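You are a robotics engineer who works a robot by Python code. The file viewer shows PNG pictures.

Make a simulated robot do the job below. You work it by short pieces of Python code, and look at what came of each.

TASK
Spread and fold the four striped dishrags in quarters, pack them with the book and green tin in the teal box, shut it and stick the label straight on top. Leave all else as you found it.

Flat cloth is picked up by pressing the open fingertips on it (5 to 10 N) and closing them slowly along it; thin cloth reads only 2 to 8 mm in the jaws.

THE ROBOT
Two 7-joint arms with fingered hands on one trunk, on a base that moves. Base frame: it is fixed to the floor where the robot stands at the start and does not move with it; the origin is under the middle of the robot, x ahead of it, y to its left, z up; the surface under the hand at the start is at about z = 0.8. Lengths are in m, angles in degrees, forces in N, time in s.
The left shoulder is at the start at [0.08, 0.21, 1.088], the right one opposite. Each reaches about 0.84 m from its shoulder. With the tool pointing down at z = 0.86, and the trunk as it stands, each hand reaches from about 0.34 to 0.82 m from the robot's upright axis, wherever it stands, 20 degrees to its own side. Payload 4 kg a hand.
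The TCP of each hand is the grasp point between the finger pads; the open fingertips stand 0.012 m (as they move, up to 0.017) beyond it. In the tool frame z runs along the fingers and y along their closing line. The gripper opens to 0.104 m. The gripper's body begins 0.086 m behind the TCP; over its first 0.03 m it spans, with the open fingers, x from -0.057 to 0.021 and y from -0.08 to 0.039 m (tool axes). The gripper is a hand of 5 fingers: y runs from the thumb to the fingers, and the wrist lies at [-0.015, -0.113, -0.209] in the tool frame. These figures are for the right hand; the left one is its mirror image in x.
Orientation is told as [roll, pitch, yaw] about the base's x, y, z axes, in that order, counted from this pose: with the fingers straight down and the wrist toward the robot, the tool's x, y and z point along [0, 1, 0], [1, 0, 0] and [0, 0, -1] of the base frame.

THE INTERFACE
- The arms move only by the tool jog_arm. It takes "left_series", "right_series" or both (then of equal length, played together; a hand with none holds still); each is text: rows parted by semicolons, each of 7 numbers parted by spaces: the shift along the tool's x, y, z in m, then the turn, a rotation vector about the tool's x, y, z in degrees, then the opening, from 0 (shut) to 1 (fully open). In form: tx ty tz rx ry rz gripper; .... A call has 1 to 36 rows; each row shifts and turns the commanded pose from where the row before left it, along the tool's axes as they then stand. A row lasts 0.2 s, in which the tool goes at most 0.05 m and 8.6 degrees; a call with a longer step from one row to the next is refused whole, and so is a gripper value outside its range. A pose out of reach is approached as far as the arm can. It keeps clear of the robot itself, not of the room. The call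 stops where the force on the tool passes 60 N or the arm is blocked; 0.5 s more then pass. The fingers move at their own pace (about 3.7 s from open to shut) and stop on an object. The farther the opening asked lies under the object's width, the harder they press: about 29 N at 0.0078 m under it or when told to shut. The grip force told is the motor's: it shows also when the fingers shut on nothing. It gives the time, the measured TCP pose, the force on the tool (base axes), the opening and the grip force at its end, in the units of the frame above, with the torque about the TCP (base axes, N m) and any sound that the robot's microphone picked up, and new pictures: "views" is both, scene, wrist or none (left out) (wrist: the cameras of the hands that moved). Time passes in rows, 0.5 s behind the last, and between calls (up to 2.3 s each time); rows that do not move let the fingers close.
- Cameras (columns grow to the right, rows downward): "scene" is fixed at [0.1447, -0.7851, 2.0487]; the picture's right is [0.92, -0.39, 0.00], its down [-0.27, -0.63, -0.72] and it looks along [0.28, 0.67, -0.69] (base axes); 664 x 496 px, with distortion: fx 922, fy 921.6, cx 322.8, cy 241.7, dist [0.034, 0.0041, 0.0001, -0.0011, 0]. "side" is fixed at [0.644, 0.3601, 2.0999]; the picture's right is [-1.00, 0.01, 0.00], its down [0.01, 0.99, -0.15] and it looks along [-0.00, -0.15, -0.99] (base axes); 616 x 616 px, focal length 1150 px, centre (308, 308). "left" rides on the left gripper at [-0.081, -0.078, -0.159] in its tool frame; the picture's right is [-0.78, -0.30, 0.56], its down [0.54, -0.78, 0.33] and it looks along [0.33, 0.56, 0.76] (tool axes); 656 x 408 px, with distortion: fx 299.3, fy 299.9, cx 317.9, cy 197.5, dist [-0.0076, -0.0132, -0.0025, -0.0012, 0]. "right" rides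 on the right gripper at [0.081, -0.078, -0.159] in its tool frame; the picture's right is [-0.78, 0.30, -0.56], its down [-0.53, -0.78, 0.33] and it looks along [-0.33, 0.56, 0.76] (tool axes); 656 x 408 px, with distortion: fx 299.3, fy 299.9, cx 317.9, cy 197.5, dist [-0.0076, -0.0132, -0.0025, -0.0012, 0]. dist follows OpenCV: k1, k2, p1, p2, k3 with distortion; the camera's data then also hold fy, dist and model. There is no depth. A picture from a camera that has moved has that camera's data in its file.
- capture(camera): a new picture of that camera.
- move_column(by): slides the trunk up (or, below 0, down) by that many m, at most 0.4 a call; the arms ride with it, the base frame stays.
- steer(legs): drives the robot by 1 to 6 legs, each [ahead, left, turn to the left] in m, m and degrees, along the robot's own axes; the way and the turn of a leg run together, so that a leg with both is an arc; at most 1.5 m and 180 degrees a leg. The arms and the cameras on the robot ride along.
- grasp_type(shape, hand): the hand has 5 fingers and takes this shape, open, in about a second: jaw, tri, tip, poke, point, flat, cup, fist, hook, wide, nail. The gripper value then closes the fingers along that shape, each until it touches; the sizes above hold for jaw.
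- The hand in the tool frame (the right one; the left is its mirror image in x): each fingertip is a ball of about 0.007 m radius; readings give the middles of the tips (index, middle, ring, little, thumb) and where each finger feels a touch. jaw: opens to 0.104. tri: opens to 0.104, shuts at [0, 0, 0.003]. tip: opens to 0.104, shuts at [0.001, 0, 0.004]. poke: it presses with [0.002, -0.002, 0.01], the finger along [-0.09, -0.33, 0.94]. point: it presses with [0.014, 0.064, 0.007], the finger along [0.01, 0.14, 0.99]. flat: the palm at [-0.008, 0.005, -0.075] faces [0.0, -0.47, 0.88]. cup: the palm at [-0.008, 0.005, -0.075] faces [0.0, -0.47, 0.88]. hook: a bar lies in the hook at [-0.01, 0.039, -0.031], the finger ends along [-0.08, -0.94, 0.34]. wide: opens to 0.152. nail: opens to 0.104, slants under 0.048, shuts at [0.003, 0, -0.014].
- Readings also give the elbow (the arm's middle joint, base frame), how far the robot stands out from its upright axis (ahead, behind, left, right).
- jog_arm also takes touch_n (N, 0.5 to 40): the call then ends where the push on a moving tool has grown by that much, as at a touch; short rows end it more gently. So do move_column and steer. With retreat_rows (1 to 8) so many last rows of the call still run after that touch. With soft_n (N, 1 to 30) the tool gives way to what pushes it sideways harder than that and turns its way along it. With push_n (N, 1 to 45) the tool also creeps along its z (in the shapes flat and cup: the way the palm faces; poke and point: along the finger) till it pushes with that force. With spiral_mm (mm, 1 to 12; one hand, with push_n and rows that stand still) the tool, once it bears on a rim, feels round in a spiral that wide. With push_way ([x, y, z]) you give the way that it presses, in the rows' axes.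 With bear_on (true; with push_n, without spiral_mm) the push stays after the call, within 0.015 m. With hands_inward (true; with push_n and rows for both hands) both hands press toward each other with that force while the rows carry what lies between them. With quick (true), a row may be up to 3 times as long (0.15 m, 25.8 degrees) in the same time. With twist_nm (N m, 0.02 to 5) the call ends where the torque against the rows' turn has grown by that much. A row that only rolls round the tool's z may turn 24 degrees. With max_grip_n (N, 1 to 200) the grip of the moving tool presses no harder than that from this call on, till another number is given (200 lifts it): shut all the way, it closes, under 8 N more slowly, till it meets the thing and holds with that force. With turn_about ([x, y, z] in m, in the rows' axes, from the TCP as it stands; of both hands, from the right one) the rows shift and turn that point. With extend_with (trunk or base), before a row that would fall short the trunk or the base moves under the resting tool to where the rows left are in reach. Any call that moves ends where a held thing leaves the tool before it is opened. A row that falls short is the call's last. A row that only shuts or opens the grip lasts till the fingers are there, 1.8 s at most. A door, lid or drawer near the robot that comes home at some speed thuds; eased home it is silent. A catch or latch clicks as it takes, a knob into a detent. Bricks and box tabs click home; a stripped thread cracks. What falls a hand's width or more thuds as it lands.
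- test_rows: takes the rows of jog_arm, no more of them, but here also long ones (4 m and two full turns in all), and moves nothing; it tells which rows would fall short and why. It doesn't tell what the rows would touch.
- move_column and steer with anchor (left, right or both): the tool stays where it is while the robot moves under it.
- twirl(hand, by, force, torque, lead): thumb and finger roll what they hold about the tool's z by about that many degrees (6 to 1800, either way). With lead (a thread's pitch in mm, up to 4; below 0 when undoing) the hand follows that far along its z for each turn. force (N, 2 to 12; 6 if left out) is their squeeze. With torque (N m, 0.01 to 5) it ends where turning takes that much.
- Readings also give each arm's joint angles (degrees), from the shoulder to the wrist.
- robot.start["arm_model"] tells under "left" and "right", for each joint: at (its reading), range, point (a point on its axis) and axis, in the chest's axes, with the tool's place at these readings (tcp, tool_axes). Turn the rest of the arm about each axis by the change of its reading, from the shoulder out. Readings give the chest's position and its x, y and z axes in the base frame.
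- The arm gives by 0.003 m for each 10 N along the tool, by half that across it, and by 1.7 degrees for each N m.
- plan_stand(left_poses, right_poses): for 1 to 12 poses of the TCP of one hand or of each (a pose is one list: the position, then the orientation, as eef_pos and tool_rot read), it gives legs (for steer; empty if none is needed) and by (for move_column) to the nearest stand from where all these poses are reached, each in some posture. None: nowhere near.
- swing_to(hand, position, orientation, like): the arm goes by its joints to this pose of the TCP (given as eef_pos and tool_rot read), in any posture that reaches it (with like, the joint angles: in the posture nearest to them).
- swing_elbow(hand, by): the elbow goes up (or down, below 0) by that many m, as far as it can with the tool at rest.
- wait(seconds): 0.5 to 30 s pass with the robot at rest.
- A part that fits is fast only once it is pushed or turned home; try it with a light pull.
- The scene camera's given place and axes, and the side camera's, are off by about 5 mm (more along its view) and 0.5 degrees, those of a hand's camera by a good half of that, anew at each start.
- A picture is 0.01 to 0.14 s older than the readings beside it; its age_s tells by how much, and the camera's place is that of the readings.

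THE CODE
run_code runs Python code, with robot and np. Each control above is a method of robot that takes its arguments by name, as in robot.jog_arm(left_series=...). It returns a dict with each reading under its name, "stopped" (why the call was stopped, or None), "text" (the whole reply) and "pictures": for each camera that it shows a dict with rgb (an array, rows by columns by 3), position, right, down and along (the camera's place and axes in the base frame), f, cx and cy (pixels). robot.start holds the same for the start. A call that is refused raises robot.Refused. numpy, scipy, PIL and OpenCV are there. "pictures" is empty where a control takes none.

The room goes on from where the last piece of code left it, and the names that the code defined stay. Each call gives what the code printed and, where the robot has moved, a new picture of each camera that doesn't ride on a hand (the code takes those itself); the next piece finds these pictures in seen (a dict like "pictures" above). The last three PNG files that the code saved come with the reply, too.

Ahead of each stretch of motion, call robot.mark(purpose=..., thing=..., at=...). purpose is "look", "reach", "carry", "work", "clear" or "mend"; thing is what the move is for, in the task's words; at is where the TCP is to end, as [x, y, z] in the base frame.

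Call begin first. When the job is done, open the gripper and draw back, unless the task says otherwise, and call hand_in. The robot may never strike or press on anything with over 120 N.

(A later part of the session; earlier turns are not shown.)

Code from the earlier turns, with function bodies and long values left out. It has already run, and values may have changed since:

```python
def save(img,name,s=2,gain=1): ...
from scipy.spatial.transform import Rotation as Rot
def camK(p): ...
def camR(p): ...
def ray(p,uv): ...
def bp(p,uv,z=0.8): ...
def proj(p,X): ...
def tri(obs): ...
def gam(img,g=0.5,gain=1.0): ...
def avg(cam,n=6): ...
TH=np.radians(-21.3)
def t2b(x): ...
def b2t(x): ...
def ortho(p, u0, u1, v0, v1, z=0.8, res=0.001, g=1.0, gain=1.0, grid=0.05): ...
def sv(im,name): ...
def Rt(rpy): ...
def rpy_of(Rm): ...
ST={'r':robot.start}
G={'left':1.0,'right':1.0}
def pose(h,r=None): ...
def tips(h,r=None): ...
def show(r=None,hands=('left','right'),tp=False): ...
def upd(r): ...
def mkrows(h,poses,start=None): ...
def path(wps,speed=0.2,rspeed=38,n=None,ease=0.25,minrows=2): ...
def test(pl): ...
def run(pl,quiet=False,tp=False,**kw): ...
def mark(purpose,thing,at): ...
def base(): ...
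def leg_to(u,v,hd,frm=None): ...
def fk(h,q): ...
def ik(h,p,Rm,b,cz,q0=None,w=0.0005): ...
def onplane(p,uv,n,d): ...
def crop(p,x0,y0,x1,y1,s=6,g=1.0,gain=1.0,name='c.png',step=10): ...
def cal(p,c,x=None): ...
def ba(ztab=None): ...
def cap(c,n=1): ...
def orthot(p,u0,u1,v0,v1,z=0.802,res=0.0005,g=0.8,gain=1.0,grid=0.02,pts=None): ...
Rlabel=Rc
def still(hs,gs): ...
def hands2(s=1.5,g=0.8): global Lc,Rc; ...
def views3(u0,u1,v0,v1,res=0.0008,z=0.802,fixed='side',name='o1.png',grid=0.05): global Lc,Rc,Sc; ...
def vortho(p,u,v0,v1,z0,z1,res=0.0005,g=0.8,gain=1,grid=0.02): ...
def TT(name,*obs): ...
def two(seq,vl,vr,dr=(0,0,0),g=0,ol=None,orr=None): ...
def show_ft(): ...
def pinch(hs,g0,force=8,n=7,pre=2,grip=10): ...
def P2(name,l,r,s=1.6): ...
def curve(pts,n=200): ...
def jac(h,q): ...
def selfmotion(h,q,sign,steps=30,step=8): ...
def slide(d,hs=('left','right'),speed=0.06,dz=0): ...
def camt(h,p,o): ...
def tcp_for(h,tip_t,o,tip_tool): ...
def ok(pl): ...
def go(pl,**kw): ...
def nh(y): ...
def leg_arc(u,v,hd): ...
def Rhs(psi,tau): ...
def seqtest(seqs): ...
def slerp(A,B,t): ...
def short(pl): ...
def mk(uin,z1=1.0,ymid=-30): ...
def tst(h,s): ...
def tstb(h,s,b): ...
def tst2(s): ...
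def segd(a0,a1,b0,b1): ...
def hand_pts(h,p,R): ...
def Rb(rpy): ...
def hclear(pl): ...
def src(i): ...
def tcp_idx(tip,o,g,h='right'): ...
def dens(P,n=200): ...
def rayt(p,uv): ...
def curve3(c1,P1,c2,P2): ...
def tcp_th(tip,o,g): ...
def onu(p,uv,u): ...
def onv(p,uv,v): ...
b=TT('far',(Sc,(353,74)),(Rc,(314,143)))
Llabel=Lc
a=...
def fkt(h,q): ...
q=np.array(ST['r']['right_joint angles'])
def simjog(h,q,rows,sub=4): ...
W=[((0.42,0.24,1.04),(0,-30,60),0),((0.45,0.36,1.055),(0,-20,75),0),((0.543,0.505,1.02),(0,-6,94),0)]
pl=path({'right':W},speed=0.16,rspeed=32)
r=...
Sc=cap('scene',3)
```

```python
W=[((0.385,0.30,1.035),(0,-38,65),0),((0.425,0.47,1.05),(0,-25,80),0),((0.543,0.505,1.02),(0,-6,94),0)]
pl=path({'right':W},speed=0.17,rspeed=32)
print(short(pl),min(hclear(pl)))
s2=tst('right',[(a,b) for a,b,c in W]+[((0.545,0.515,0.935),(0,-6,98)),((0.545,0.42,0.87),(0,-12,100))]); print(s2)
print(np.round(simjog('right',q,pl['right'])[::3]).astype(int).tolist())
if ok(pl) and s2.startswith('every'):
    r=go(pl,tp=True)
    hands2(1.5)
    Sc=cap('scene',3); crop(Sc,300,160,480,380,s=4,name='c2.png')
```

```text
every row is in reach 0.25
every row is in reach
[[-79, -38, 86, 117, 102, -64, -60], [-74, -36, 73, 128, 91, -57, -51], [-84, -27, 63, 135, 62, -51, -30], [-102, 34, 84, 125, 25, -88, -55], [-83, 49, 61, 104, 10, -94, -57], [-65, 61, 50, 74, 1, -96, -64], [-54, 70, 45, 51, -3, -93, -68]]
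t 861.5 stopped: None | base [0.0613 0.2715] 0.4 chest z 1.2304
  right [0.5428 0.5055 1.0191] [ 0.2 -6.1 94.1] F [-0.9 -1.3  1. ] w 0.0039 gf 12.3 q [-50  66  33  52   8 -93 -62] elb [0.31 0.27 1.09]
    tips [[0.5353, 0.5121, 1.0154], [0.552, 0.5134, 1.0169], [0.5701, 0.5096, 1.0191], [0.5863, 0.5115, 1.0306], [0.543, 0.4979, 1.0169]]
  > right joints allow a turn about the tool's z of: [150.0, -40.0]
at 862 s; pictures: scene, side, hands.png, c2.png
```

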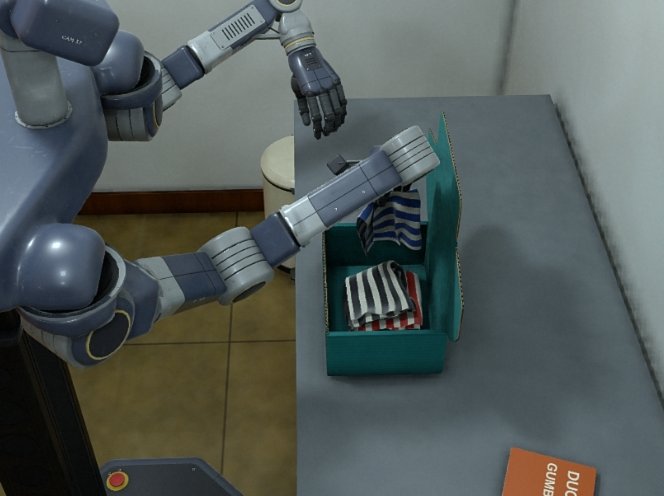

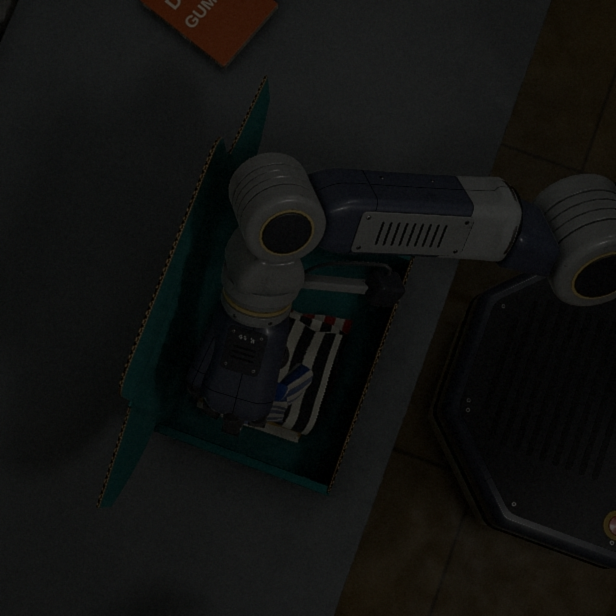

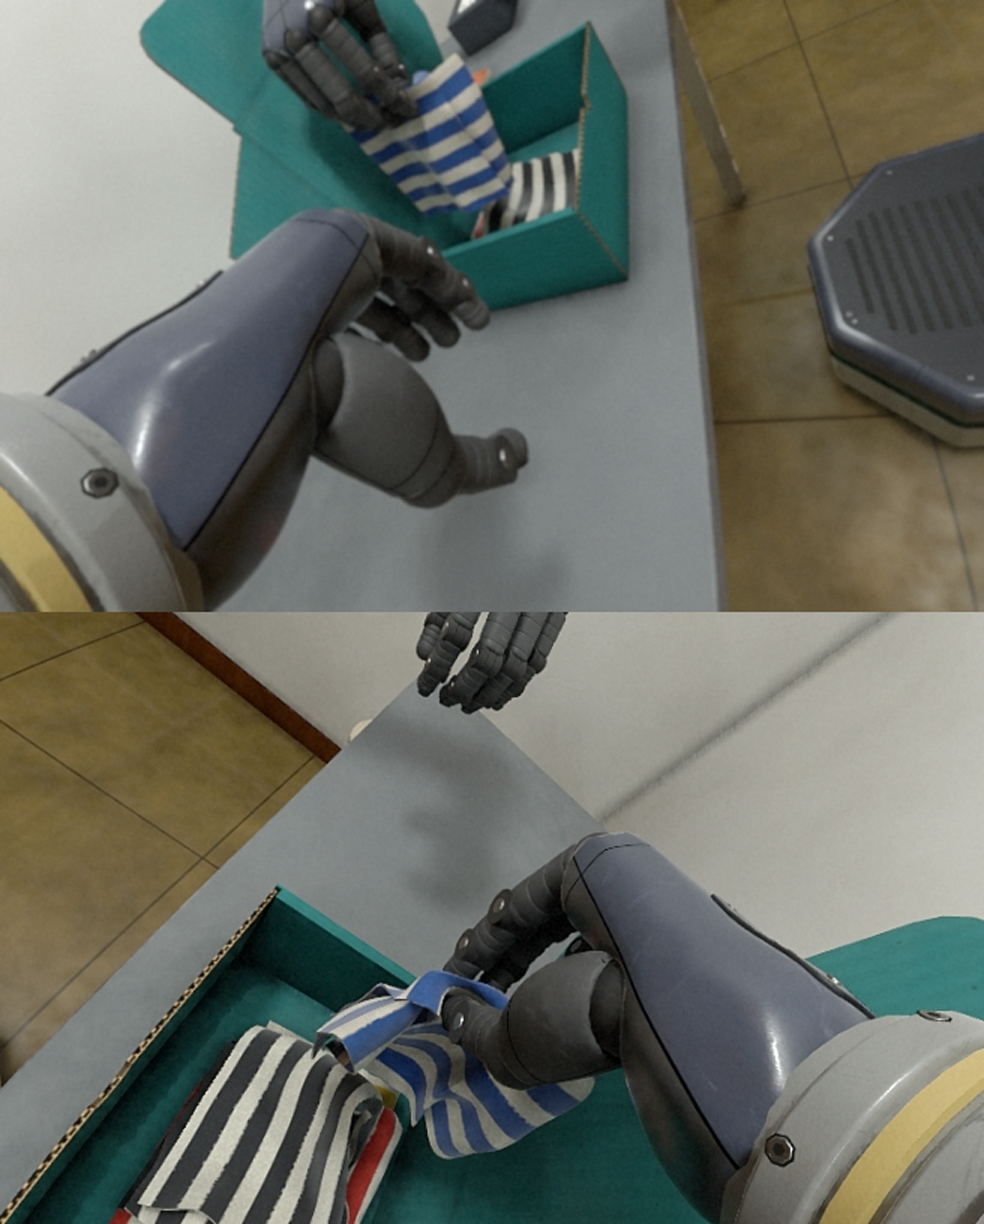

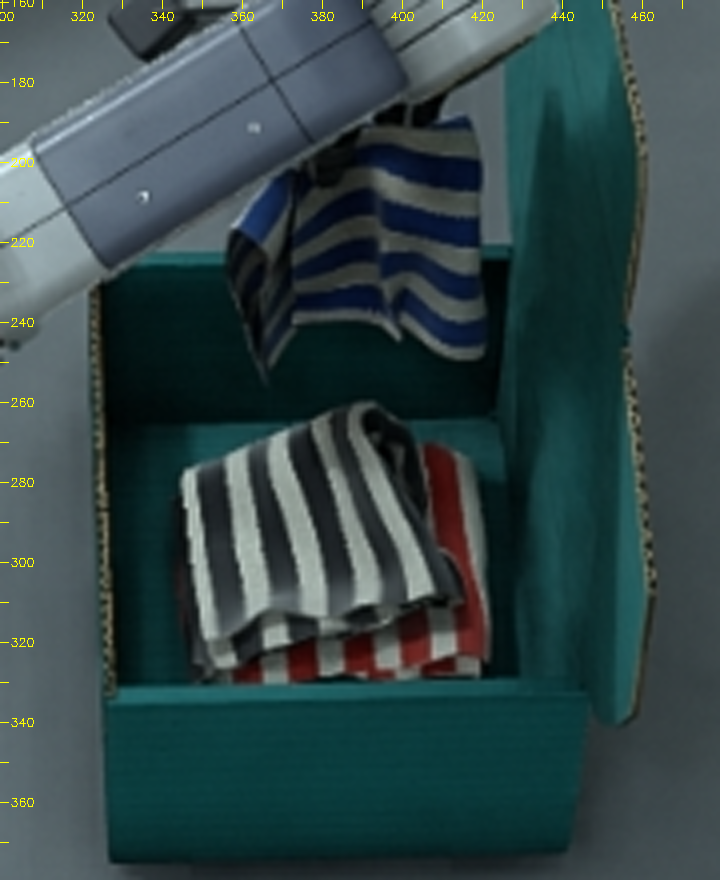

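```python
Rc=cap('right',3); Lc=cap('left',3); Sc=cap('scene',3)
TT('near',(Sc,(366,255)),(Rc,(209,296)))
TT('far',(Sc,(420,249)),(Rc,(298,365)))
TT('mid',(Sc,(399,244)),(Rc,(277,345)))
TT('crest near',(Sc,(357,217)),(Rc,(237,308)))
TT('black corner',(Sc,(391,261)),(Rc,(251,322)))
TT('black NL',(Sc,(345,278)),(Rc,(168,277)))
crop(Rc,180,220,410,380,s=5,g=0.7,name='c1.png'); crop(Lc,220,20,370,160,s=6,g=0.7,name='c2.png');
```

```text
near [0.5181 0.4851 0.9035] [[-0.2, 0.1], [0.4, 0.1]]
far [0.6078 0.4648 0.9324] [[-1.2, 1.1], [3.5, -0.4]]
mid [0.5726 0.4644 0.9487] [[-0.0, 0.0], [0.1, -0.0]]
crest near [0.5016 0.4439 1.0349] [[2.4, -1.2], [-10.0, -1.4]]
black corner [0.5658 0.4877 0.8863] [[1.2, -0.7], [-2.7, -0.2]]
black NL [0.4842 0.5055 0.8252] [[0.6, -0.0], [-1.0, -0.6]]
at 862 s; pictures: c1.png, c2.png
```

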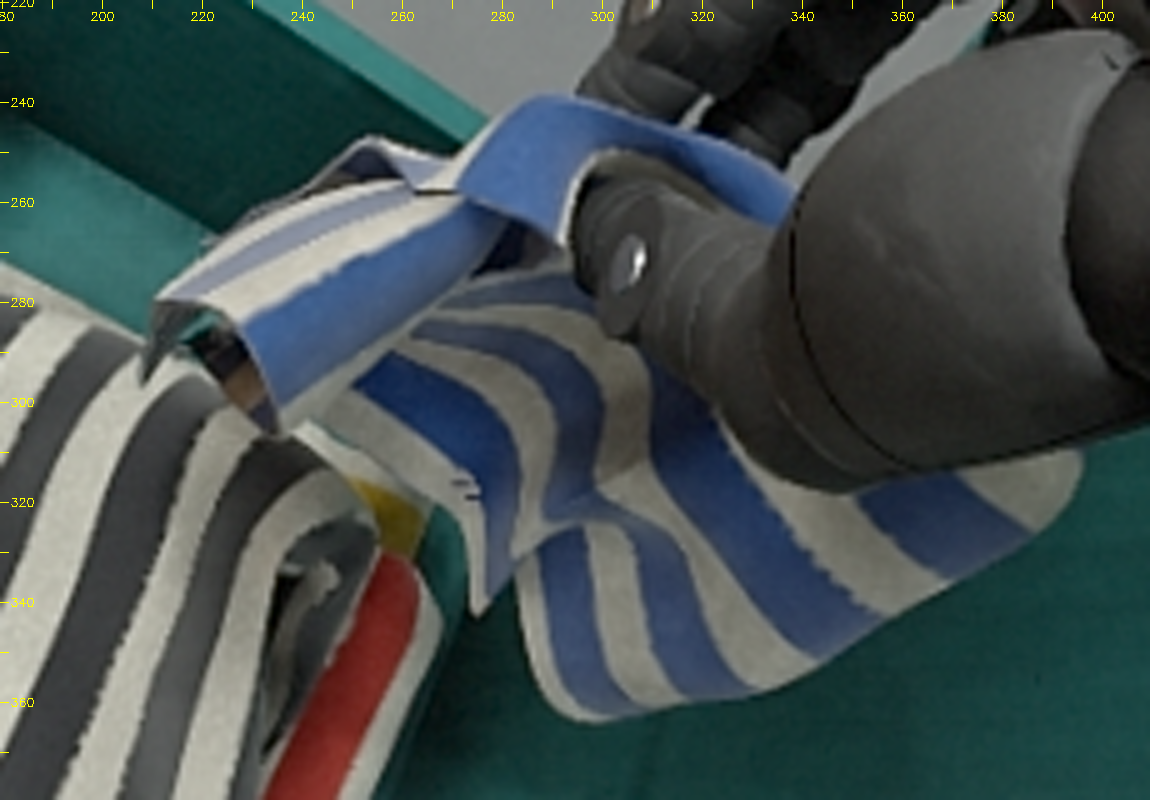

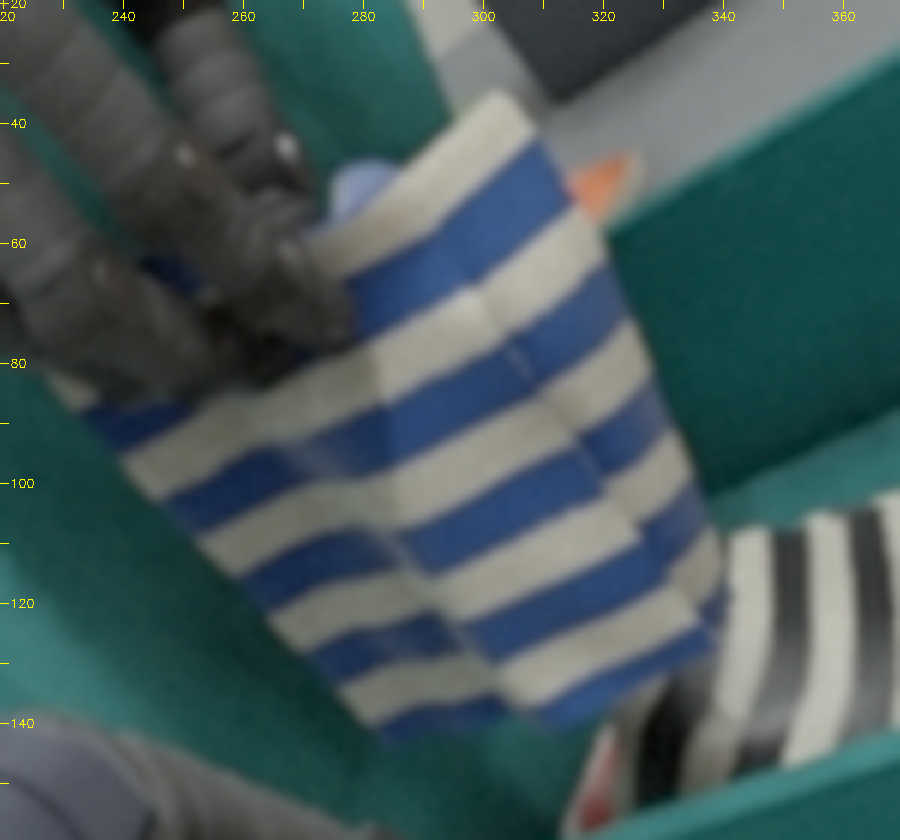

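```python
W=[((0.543,0.435,1.0),(0,-5,86),0),((0.543,0.415,0.952),(0,-4,82),0),((0.543,0.448,0.932),(0,-2,80),0),((0.543,0.483,0.903),(0,0,80),0),((0.543,0.500,0.878),(0,2,80),0)]
pl=path({'right':W},speed=0.09,rspeed=30)
print(len(pl['right']),short(pl),min(hclear(pl)))
if ok(pl):
    mark('carry','blue dishrag into the teal box',(0.543,0.50,0.878))
    r=go(pl,tp=True)
    hands2(1.5)
    Sc=cap('scene',3); crop(Sc,300,200,480,380,s=5,name='c2.png')
```

```text
18 every row is in reach 0.26
t 866.3 stopped: None | base [0.0613 0.2715] 0.4 chest z 1.23
  right [0.5436 0.4992 0.8786] [-0.2  1.8 79.9] F [ 0.6 -0.2  0.2] w 0.0039 gf 11.6 q [-53  54  34  49   1 -75 -54] elb [0.27 0.26 1.04]
    tips [[0.5379, 0.5068, 0.8739], [0.5544, 0.5042, 0.8755], [0.5711, 0.4964, 0.8785], [0.5874, 0.4959, 0.8899], [0.5418, 0.4915, 0.8774]]
  > right joints allow a turn about the tool's z of: [110.0, -30.0]
at 866 s; pictures: scene, side, hands.png, c2.png
```

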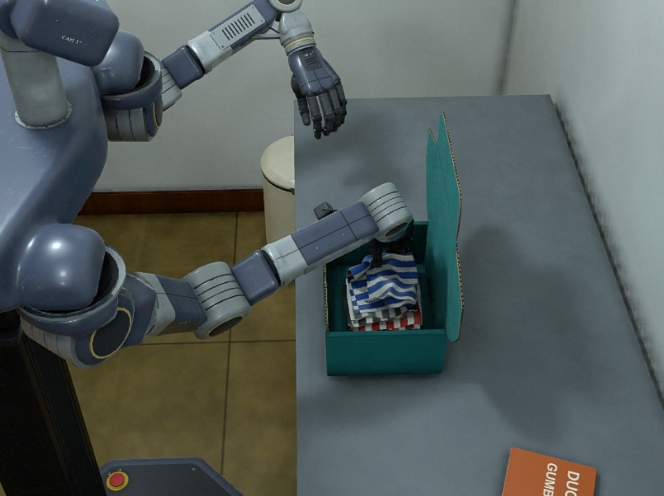

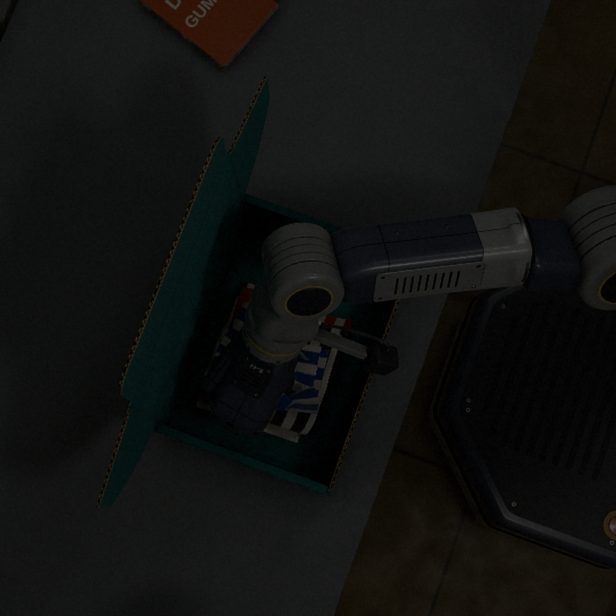

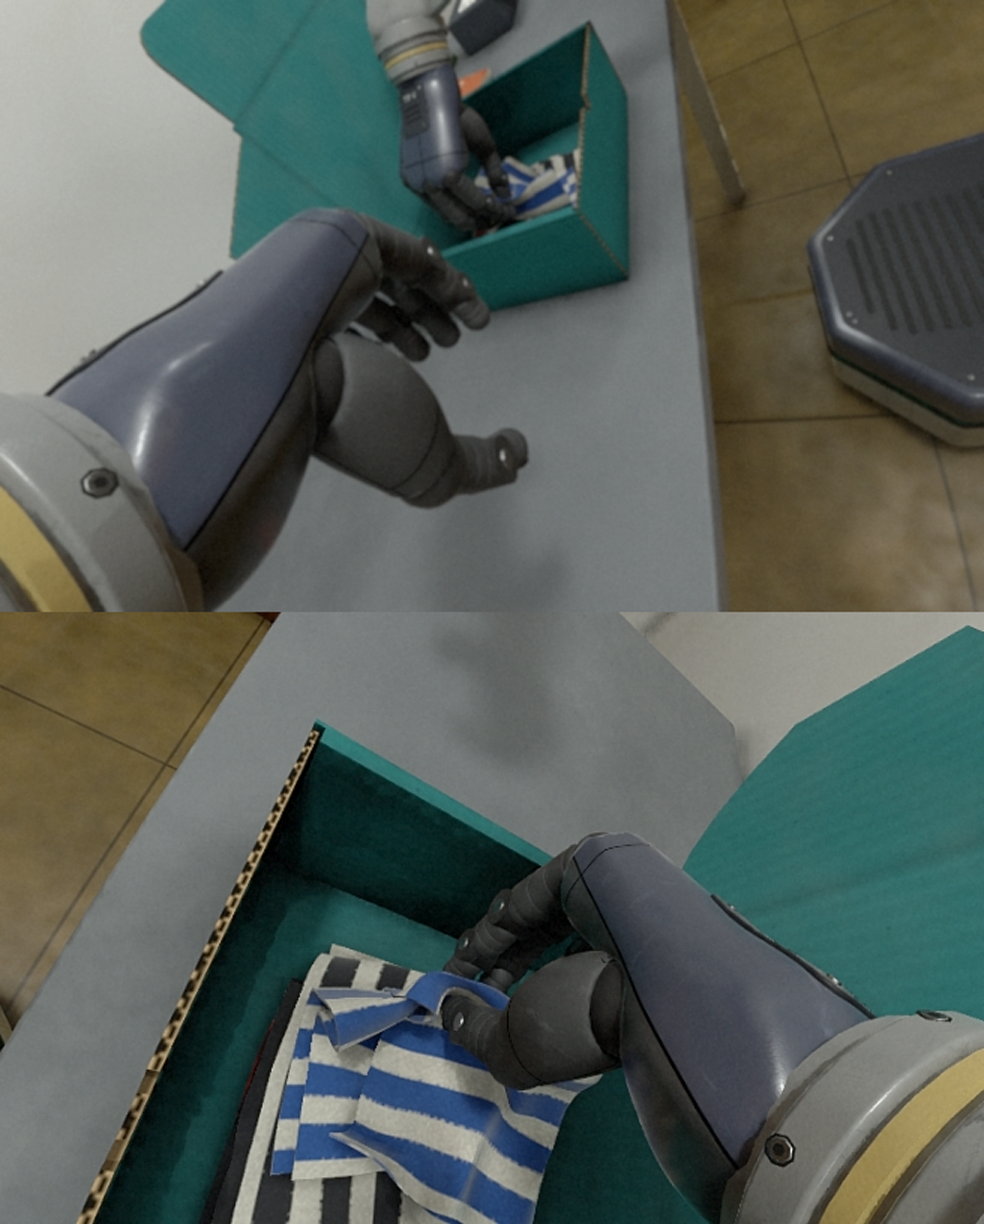

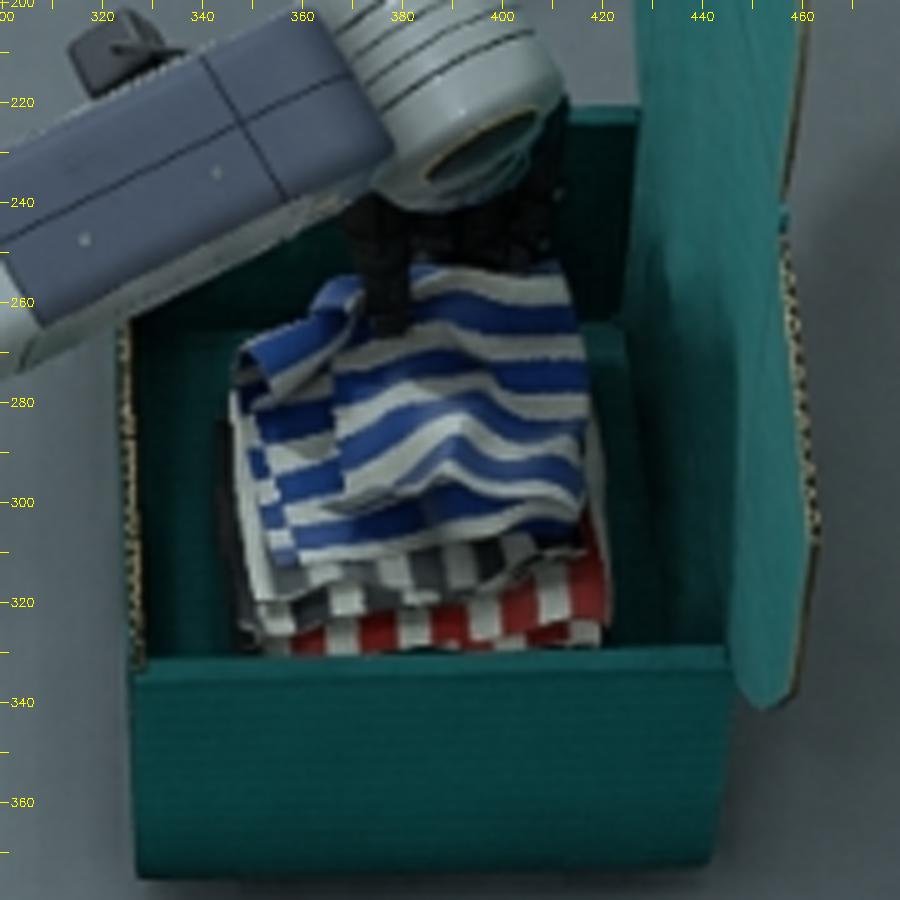

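```python
o2=(0,10,81)
pl=path({'right':[((0.543,0.503,0.860),o2,0)]},n=4)
pe,R_,_=pl['right'][-1]
for g,dv,dz in ((0.12,0,0),(0.18,-0.001,0),(0.24,-0.002,0.001),(0.26,-0.002,0.006),(0.26,0.0,0.016),(0.26,0.003,0.03),(0.28,0.004,0.048)):
    pl['right'].append((pe+[0,dv,dz],R_,g))
print(short(pl))
mark('clear','blue dishrag',(0.50,0.45,1.0))
r=go(pl,tp=True)
pl=path({'right':[((0.535,0.50,0.96),(0,2,80),0.4),((0.50,0.44,1.0),(0,-6,76),0.5)]},speed=0.14)
r=go(pl)
hands2(1.5)
Sc=cap('scene',3); crop(Sc,300,200,480,380,s=5,name='c2.png')
```

```text
every row is in reach
t 869.6 stopped: None | base [0.0613 0.2715] 0.4 chest z 1.2299
  right [0.5428 0.5072 0.9075] [ 0.1 10.4 81. ] F [-0.6  0.4 -1.5] w 0.0277 gf 0.0 q [-52  62  29  40  -6 -80 -47] elb [0.29 0.27 1.08]
    tips [[0.5406, 0.5279, 0.8994], [0.5563, 0.5265, 0.8998], [0.5735, 0.5251, 0.9034], [0.5885, 0.5261, 0.915], [0.539, 0.4852, 0.9091]]
  > right joints allow a turn about the tool's z of: [100.0, -20.0]
t 871.6 stopped: None | base [0.0613 0.2715] 0.4 chest z 1.2305
  right [0.4995 0.4404 1.0002] [ 0.1 -6.3 76.3] F [-0.3 -0.9 -0.8] w 0.0504 gf 0.2 q [-61  49  39  85   4 -97 -50] elb [0.24 0.26 1.02]
  > right joints allow a turn about the tool's z of: [170.0, -110.0]
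at 872 s; pictures: scene, side, hands.png, c2.png
```

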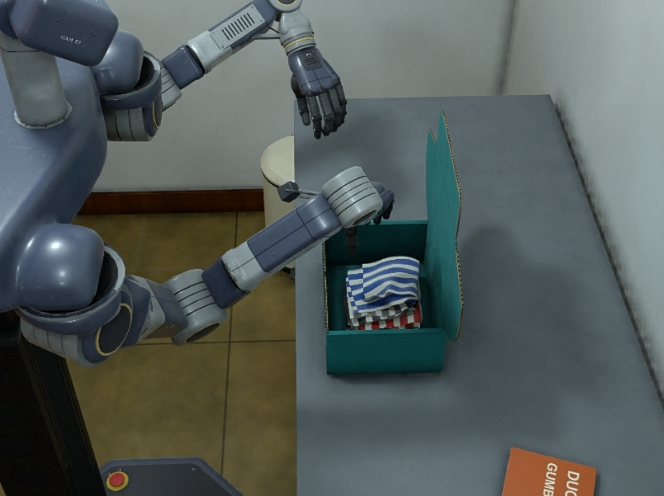

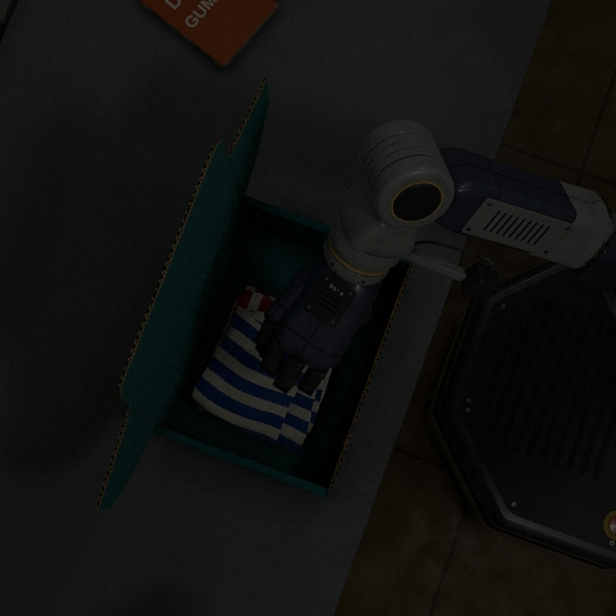

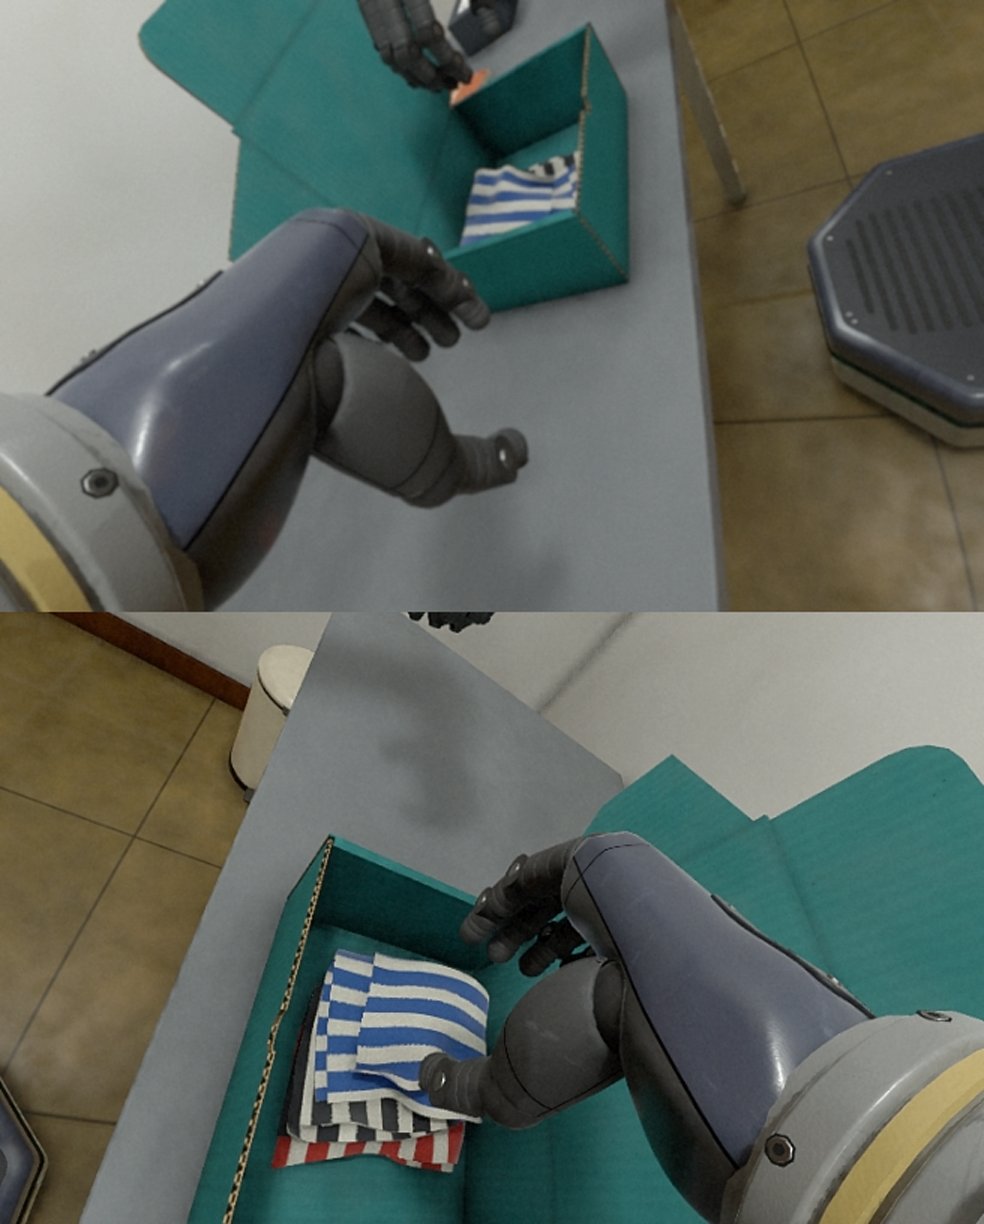

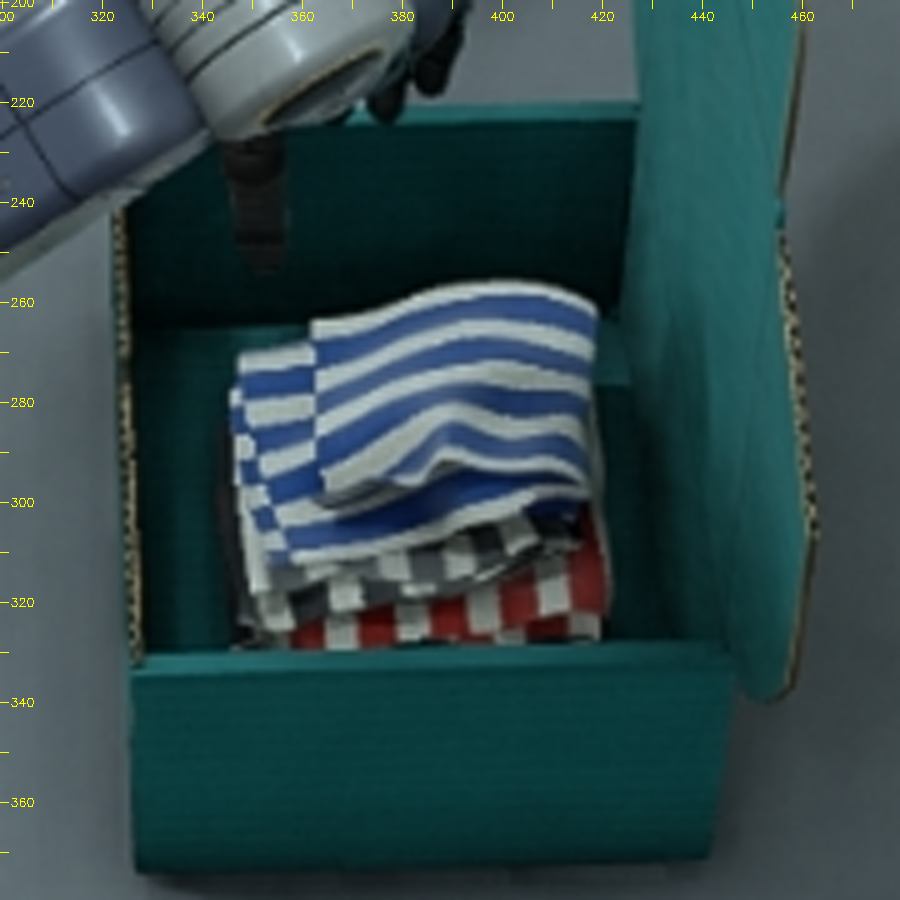

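```python
Rc=cap('right',4); Lc=cap('left',4); Sc=cap('scene',4)
crop(Rc,170,210,340,390,s=6,g=0.7,name='c1.png'); crop(Sc,335,245,430,335,s=11,g=0.7,name='c2.png');
TT('top outer',(Sc,(365,299.5)),(Rc,(236,307)))
TT('inner a',(Sc,(358,311.5)),(Rc,(218,328)))
TT('inner b',(Sc,(354,312)),(Rc,(209,326)))
TT('crest outer',(Sc,(362,263.5)),(Rc,(250,228)))
TT('crest inner',(Sc,(347.5,270.5)),(Rc,(224,225)))
TT('crest far',(Sc,(419,262)),(Rc,(326,262)))
```

```text
top outer [0.5134 0.4342 0.8416] [[-0.9, 0.6], [2.0, -0.6]]
inner a [0.5006 0.4126 0.8351] [[-0.6, 0.3], [1.3, -0.3]]
inner b [0.493  0.4138 0.8323] [[-1.0, 0.5], [2.1, -0.4]]
crest outer [0.514  0.5269 0.8387] [[-0.7, 0.7], [1.5, -0.6]]
crest inner [0.4877 0.5293 0.8193] [[-0.6, 0.4], [1.1, -0.2]]
crest far [0.6157 0.5055 0.8585] [[-0.9, 1.5], [2.0, -1.4]]
at 872 s; pictures: c1.png, c2.png
```

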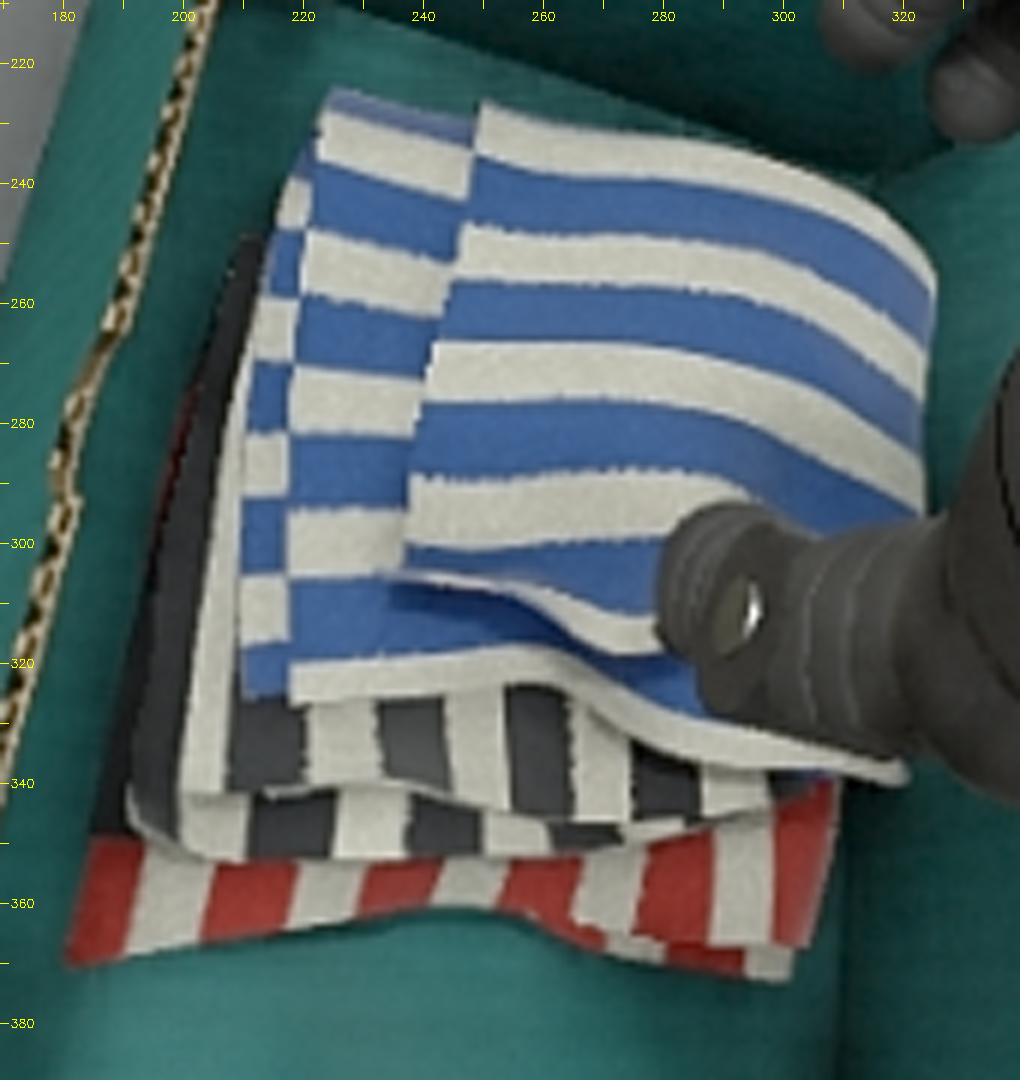

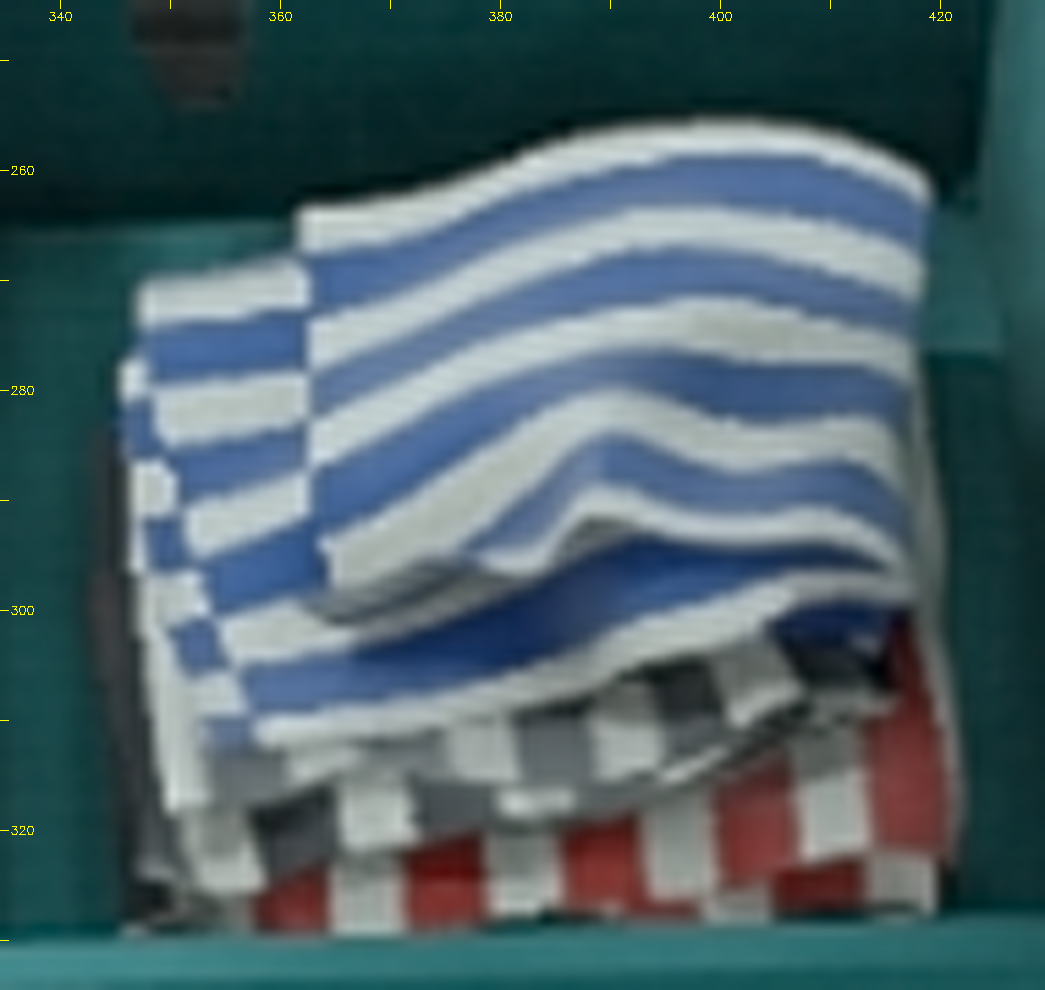

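```python
sv(np.array(Rlabel['rgb']),'c0.png')
print(np.round(b2t(np.array(Rlabel['position'])),3),np.round(b2t(np.array(Llabel['position'])),3))
crop(Llabel,350,110,450,250,s=7,g=0.7,name='c1.png')
a=orthot(Rlabel,0.62,1.0,-0.24,0.18,z=0.82,res=0.0007,grid=0.04); b=orthot(Llabel,0.62,1.0,-0.24,0.18,z=0.82,res=0.0007,grid=0.04)
sv(np.hstack([np.array(a),np.array(b)]),'c2.png')
```

```text
Traceback (most recent call last):
  File "code327", line 1, in <module>
    sv(np.array(Rlabel['rgb']),'c0.png')
    ~~^^^^^^^^^^^^^^^^^^^^^^^^^^^^^^^^^^
  File "code3", line 40, in sv
    def sv(im,name): Image.fromarray(im).save(name)
                     ~~~~~~~~~~~~~~~^^^^
TypeError: Cannot handle this data type: (1, 1, 3), <f8
at 872 s; pictures: none, as the robot has not moved
```

```python
sv(np.clip(Rlabel['rgb'],0,255).astype(np.uint8),'c0.png')
print(np.round(b2t(np.array(Rlabel['position'])),3),np.round(b2t(np.array(Llabel['position'])),3))
crop(Llabel,350,110,450,250,s=7,g=0.7,name='c1.png')
a=orthot(Rlabel,0.62,1.0,-0.24,0.18,z=0.82,res=0.0007,grid=0.04); b=orthot(Llabel,0.62,1.0,-0.24,0.18,z=0.82,res=0.0007,grid=0.04)
sv(np.hstack([np.array(a),np.array(b)]),'c2.png')
```

```text
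[0.356 0.095 1.006] [0.386 0.528 1.221]
at 872 s; pictures: c0.png, c1.png, c2.png
```

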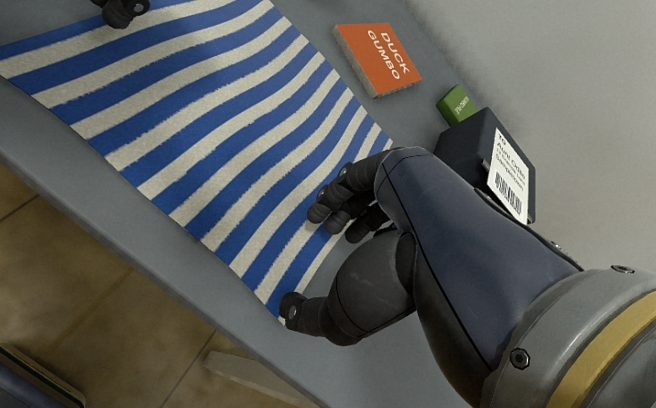

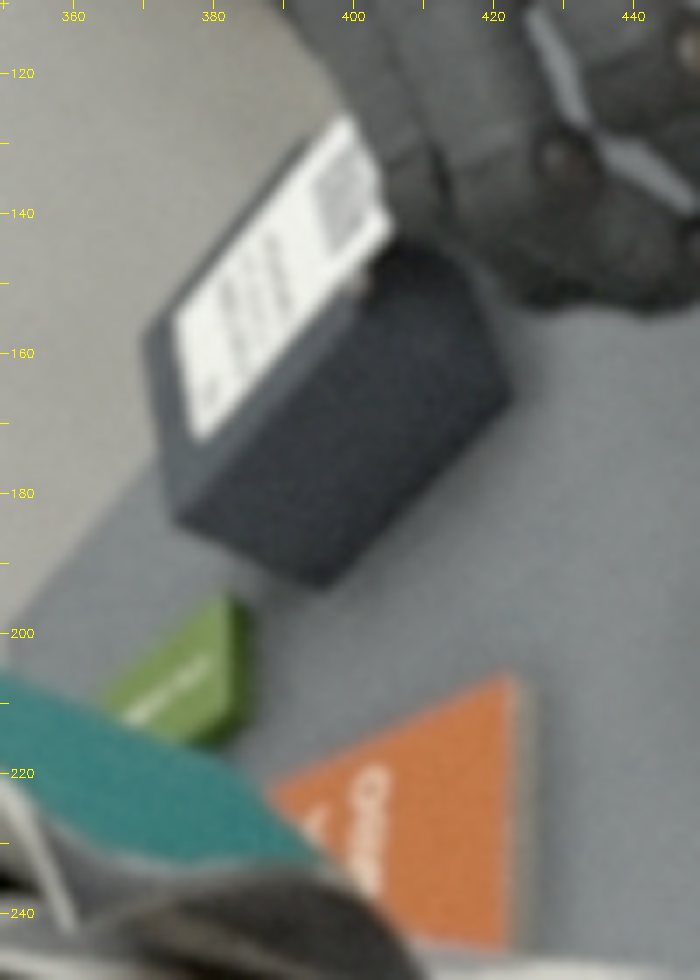

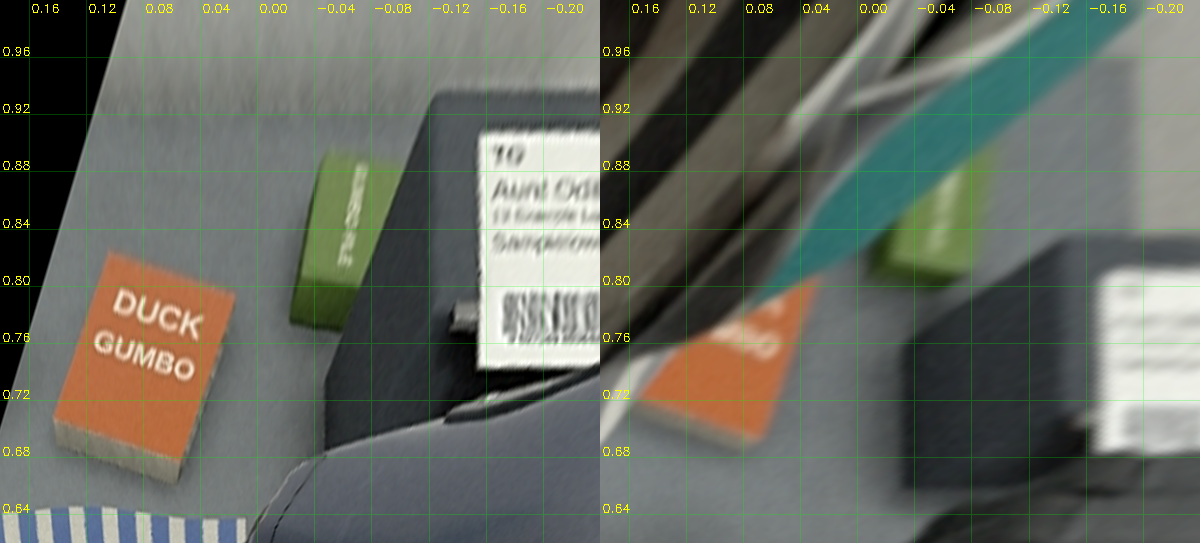

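```python
print(leg_arc(0.15,0.15,20))
mark('reach','book',(0.77,0.08,0.81))
r=upd(robot.steer(legs=[leg_arc(0.15,0.15,20)])); show()
Sd=cap('side',5); Sc=cap('scene',4)
a=orthot(Sd,0.66,0.90,-0.02,0.18,z=0.812,res=0.0004,g=0.55,gain=2.5,grid=0.02); b=orthot(Sc,0.66,0.90,-0.02,0.18,z=0.812,res=0.0004,grid=0.02)
sv(np.hstack([np.array(a),np.array(b)]),'c2.png')
for W in ([((0.53,0.25,1.0),(0,-8,74),None),((0.62,0.10,0.97),(0,-5,72),None),((0.77,0.078,0.92),(0,-2,72),None)],):
    pl=path({'right':W},speed=0.2); print(short(pl))
    print(tst('right',[(a,b) for a,b,c in W]+[((0.772,0.078,0.80),(0,0,72)),((0.75,0.078,0.90),(0,0,72)),((0.55,0.12,0.96),(0,0,85)),((0.54,0.47,0.96),(0,0,90)),((0.545,0.47,0.86),(0,0,90)),((0.54,0.42,0.97),(0,0,90)),((0.54,0.15,0.97),(0,0,80)),((0.865,-0.05,0.92),(-10,0,76)),((0.865,-0.05,0.81),(-10,0,76))]))
```

```text
[0.06614163132909087, -0.13595519384018695, 19.599999999999998]
t 873.1 stopped: None | base [0.1518 0.1569] 19.8 chest z 1.2305
  left [0.3457 0.7226 0.9972] [  0.  -12.2 -46.3] F [-1.9  1.5  0.3] w 0.0459 gf 0.0 q [  88   63  -57   69  103 -107  -83] elb [0.06 0.63 1.08]
  right [0.507  0.4617 1.0005] [-0.2 -5.8 94.9] F [ 0.8 -1.  -1.3] w 0.0504 gf 0.0 q [-61  50  39  85   3 -97 -49] elb [0.32 0.2  1.02]
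every row is in reach
every row is in reach
at 873 s; pictures: scene, side, c2.png
```

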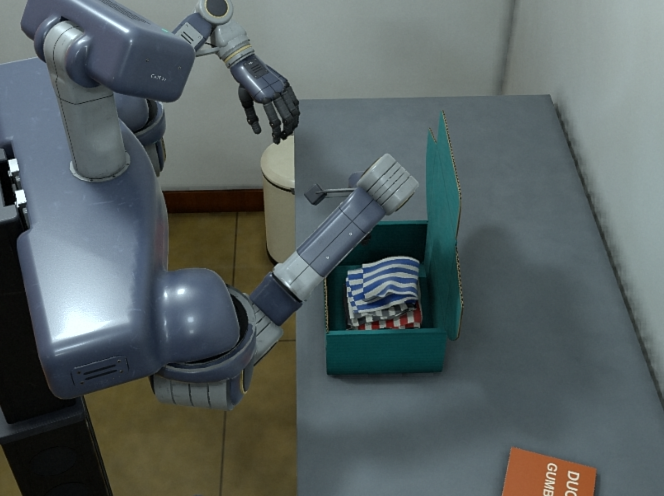

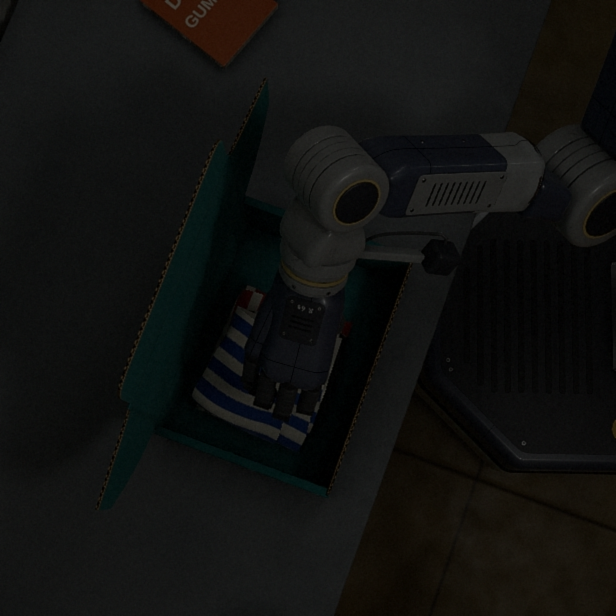

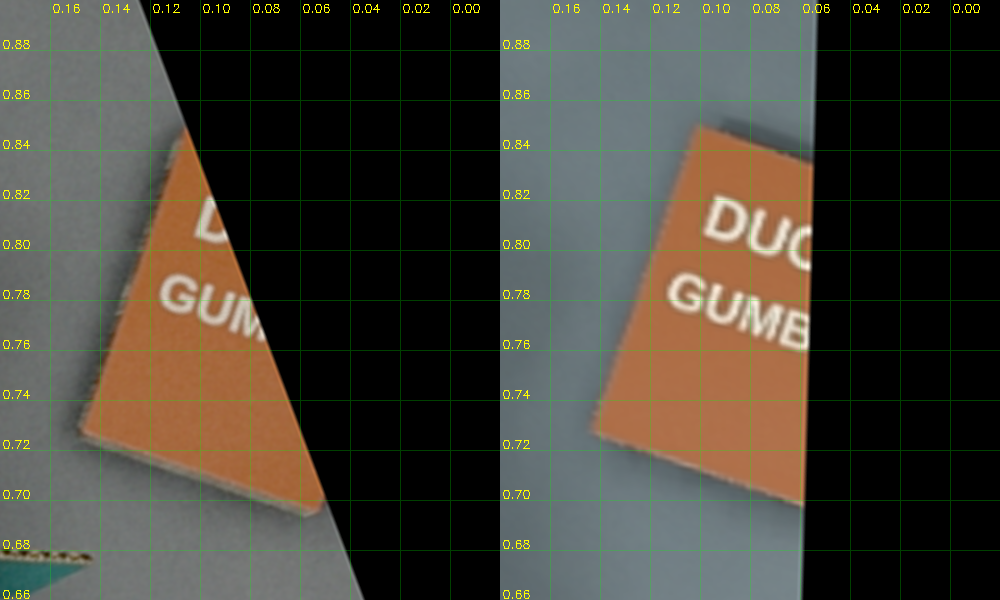

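```python
r=upd(robot.grasp_type(shape='wide',hand='right')); G['right']=1.0
print(r['right_fingertips'],r['right_grip_width'])
W=[((0.525,0.26,0.995),(0,-6,82),0.9),((0.56,0.115,0.975),(0,-5,74),0.85),((0.66,0.072,0.945),(0,-3,72),0.82),((0.772,0.078,0.90),(0,-1,72),0.8)]
pl=path({'right':W},speed=0.2); print(len(pl['right']),short(pl))
if ok(pl):
    r=go(pl,tp=True); print(r['right_fingertips'])
    Rc=cap('right',4); sv(np.clip(Rc['rgb'],0,255).astype(np.uint8),'c0.png'); Rb1=Rc
    sv(np.array(orthot(Rc,0.66,0.96,-0.12,0.18,z=0.812,res=0.0004,grid=0.02)),'c2.png')
```

```text
[[0.0061, 0.0818, -0.0146], [-0.011, 0.081, -0.0112], [-0.0274, 0.0791, -0.013], [-0.0448, 0.073, -0.032], [-0.0008, -0.0824, -0.0142]] 0.1501
20 every row is in reach
t 878.6 stopped: None | base [0.1509 0.1532] 19.4 chest z 1.2304
  right [0.7723 0.0776 0.9006] [-0.1 -0.9 72.1] F [-0.9  0.2 -0.2] w 0.1224 gf 0.0 q [ 26  40  -6  71  40 -96 -64] elb [ 0.47 -0.04  0.99]
    tips [[0.7875, 0.1437, 0.904], [0.8039, 0.1395, 0.9041], [0.8187, 0.1352, 0.9065], [0.8337, 0.1267, 0.9278], [0.751, 0.0119, 0.9039]]
  > right joints allow a turn about the tool's z of: [220.0, -90.0]
[[0.0058, 0.0676, -0.0023], [-0.0111, 0.0687, -0.0024], [-0.0265, 0.0691, -0.0048], [-0.0434, 0.066, -0.0261], [0.0, -0.069, -0.0044]]
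at 879 s; pictures: scene, side, c0.png, c2.png
```

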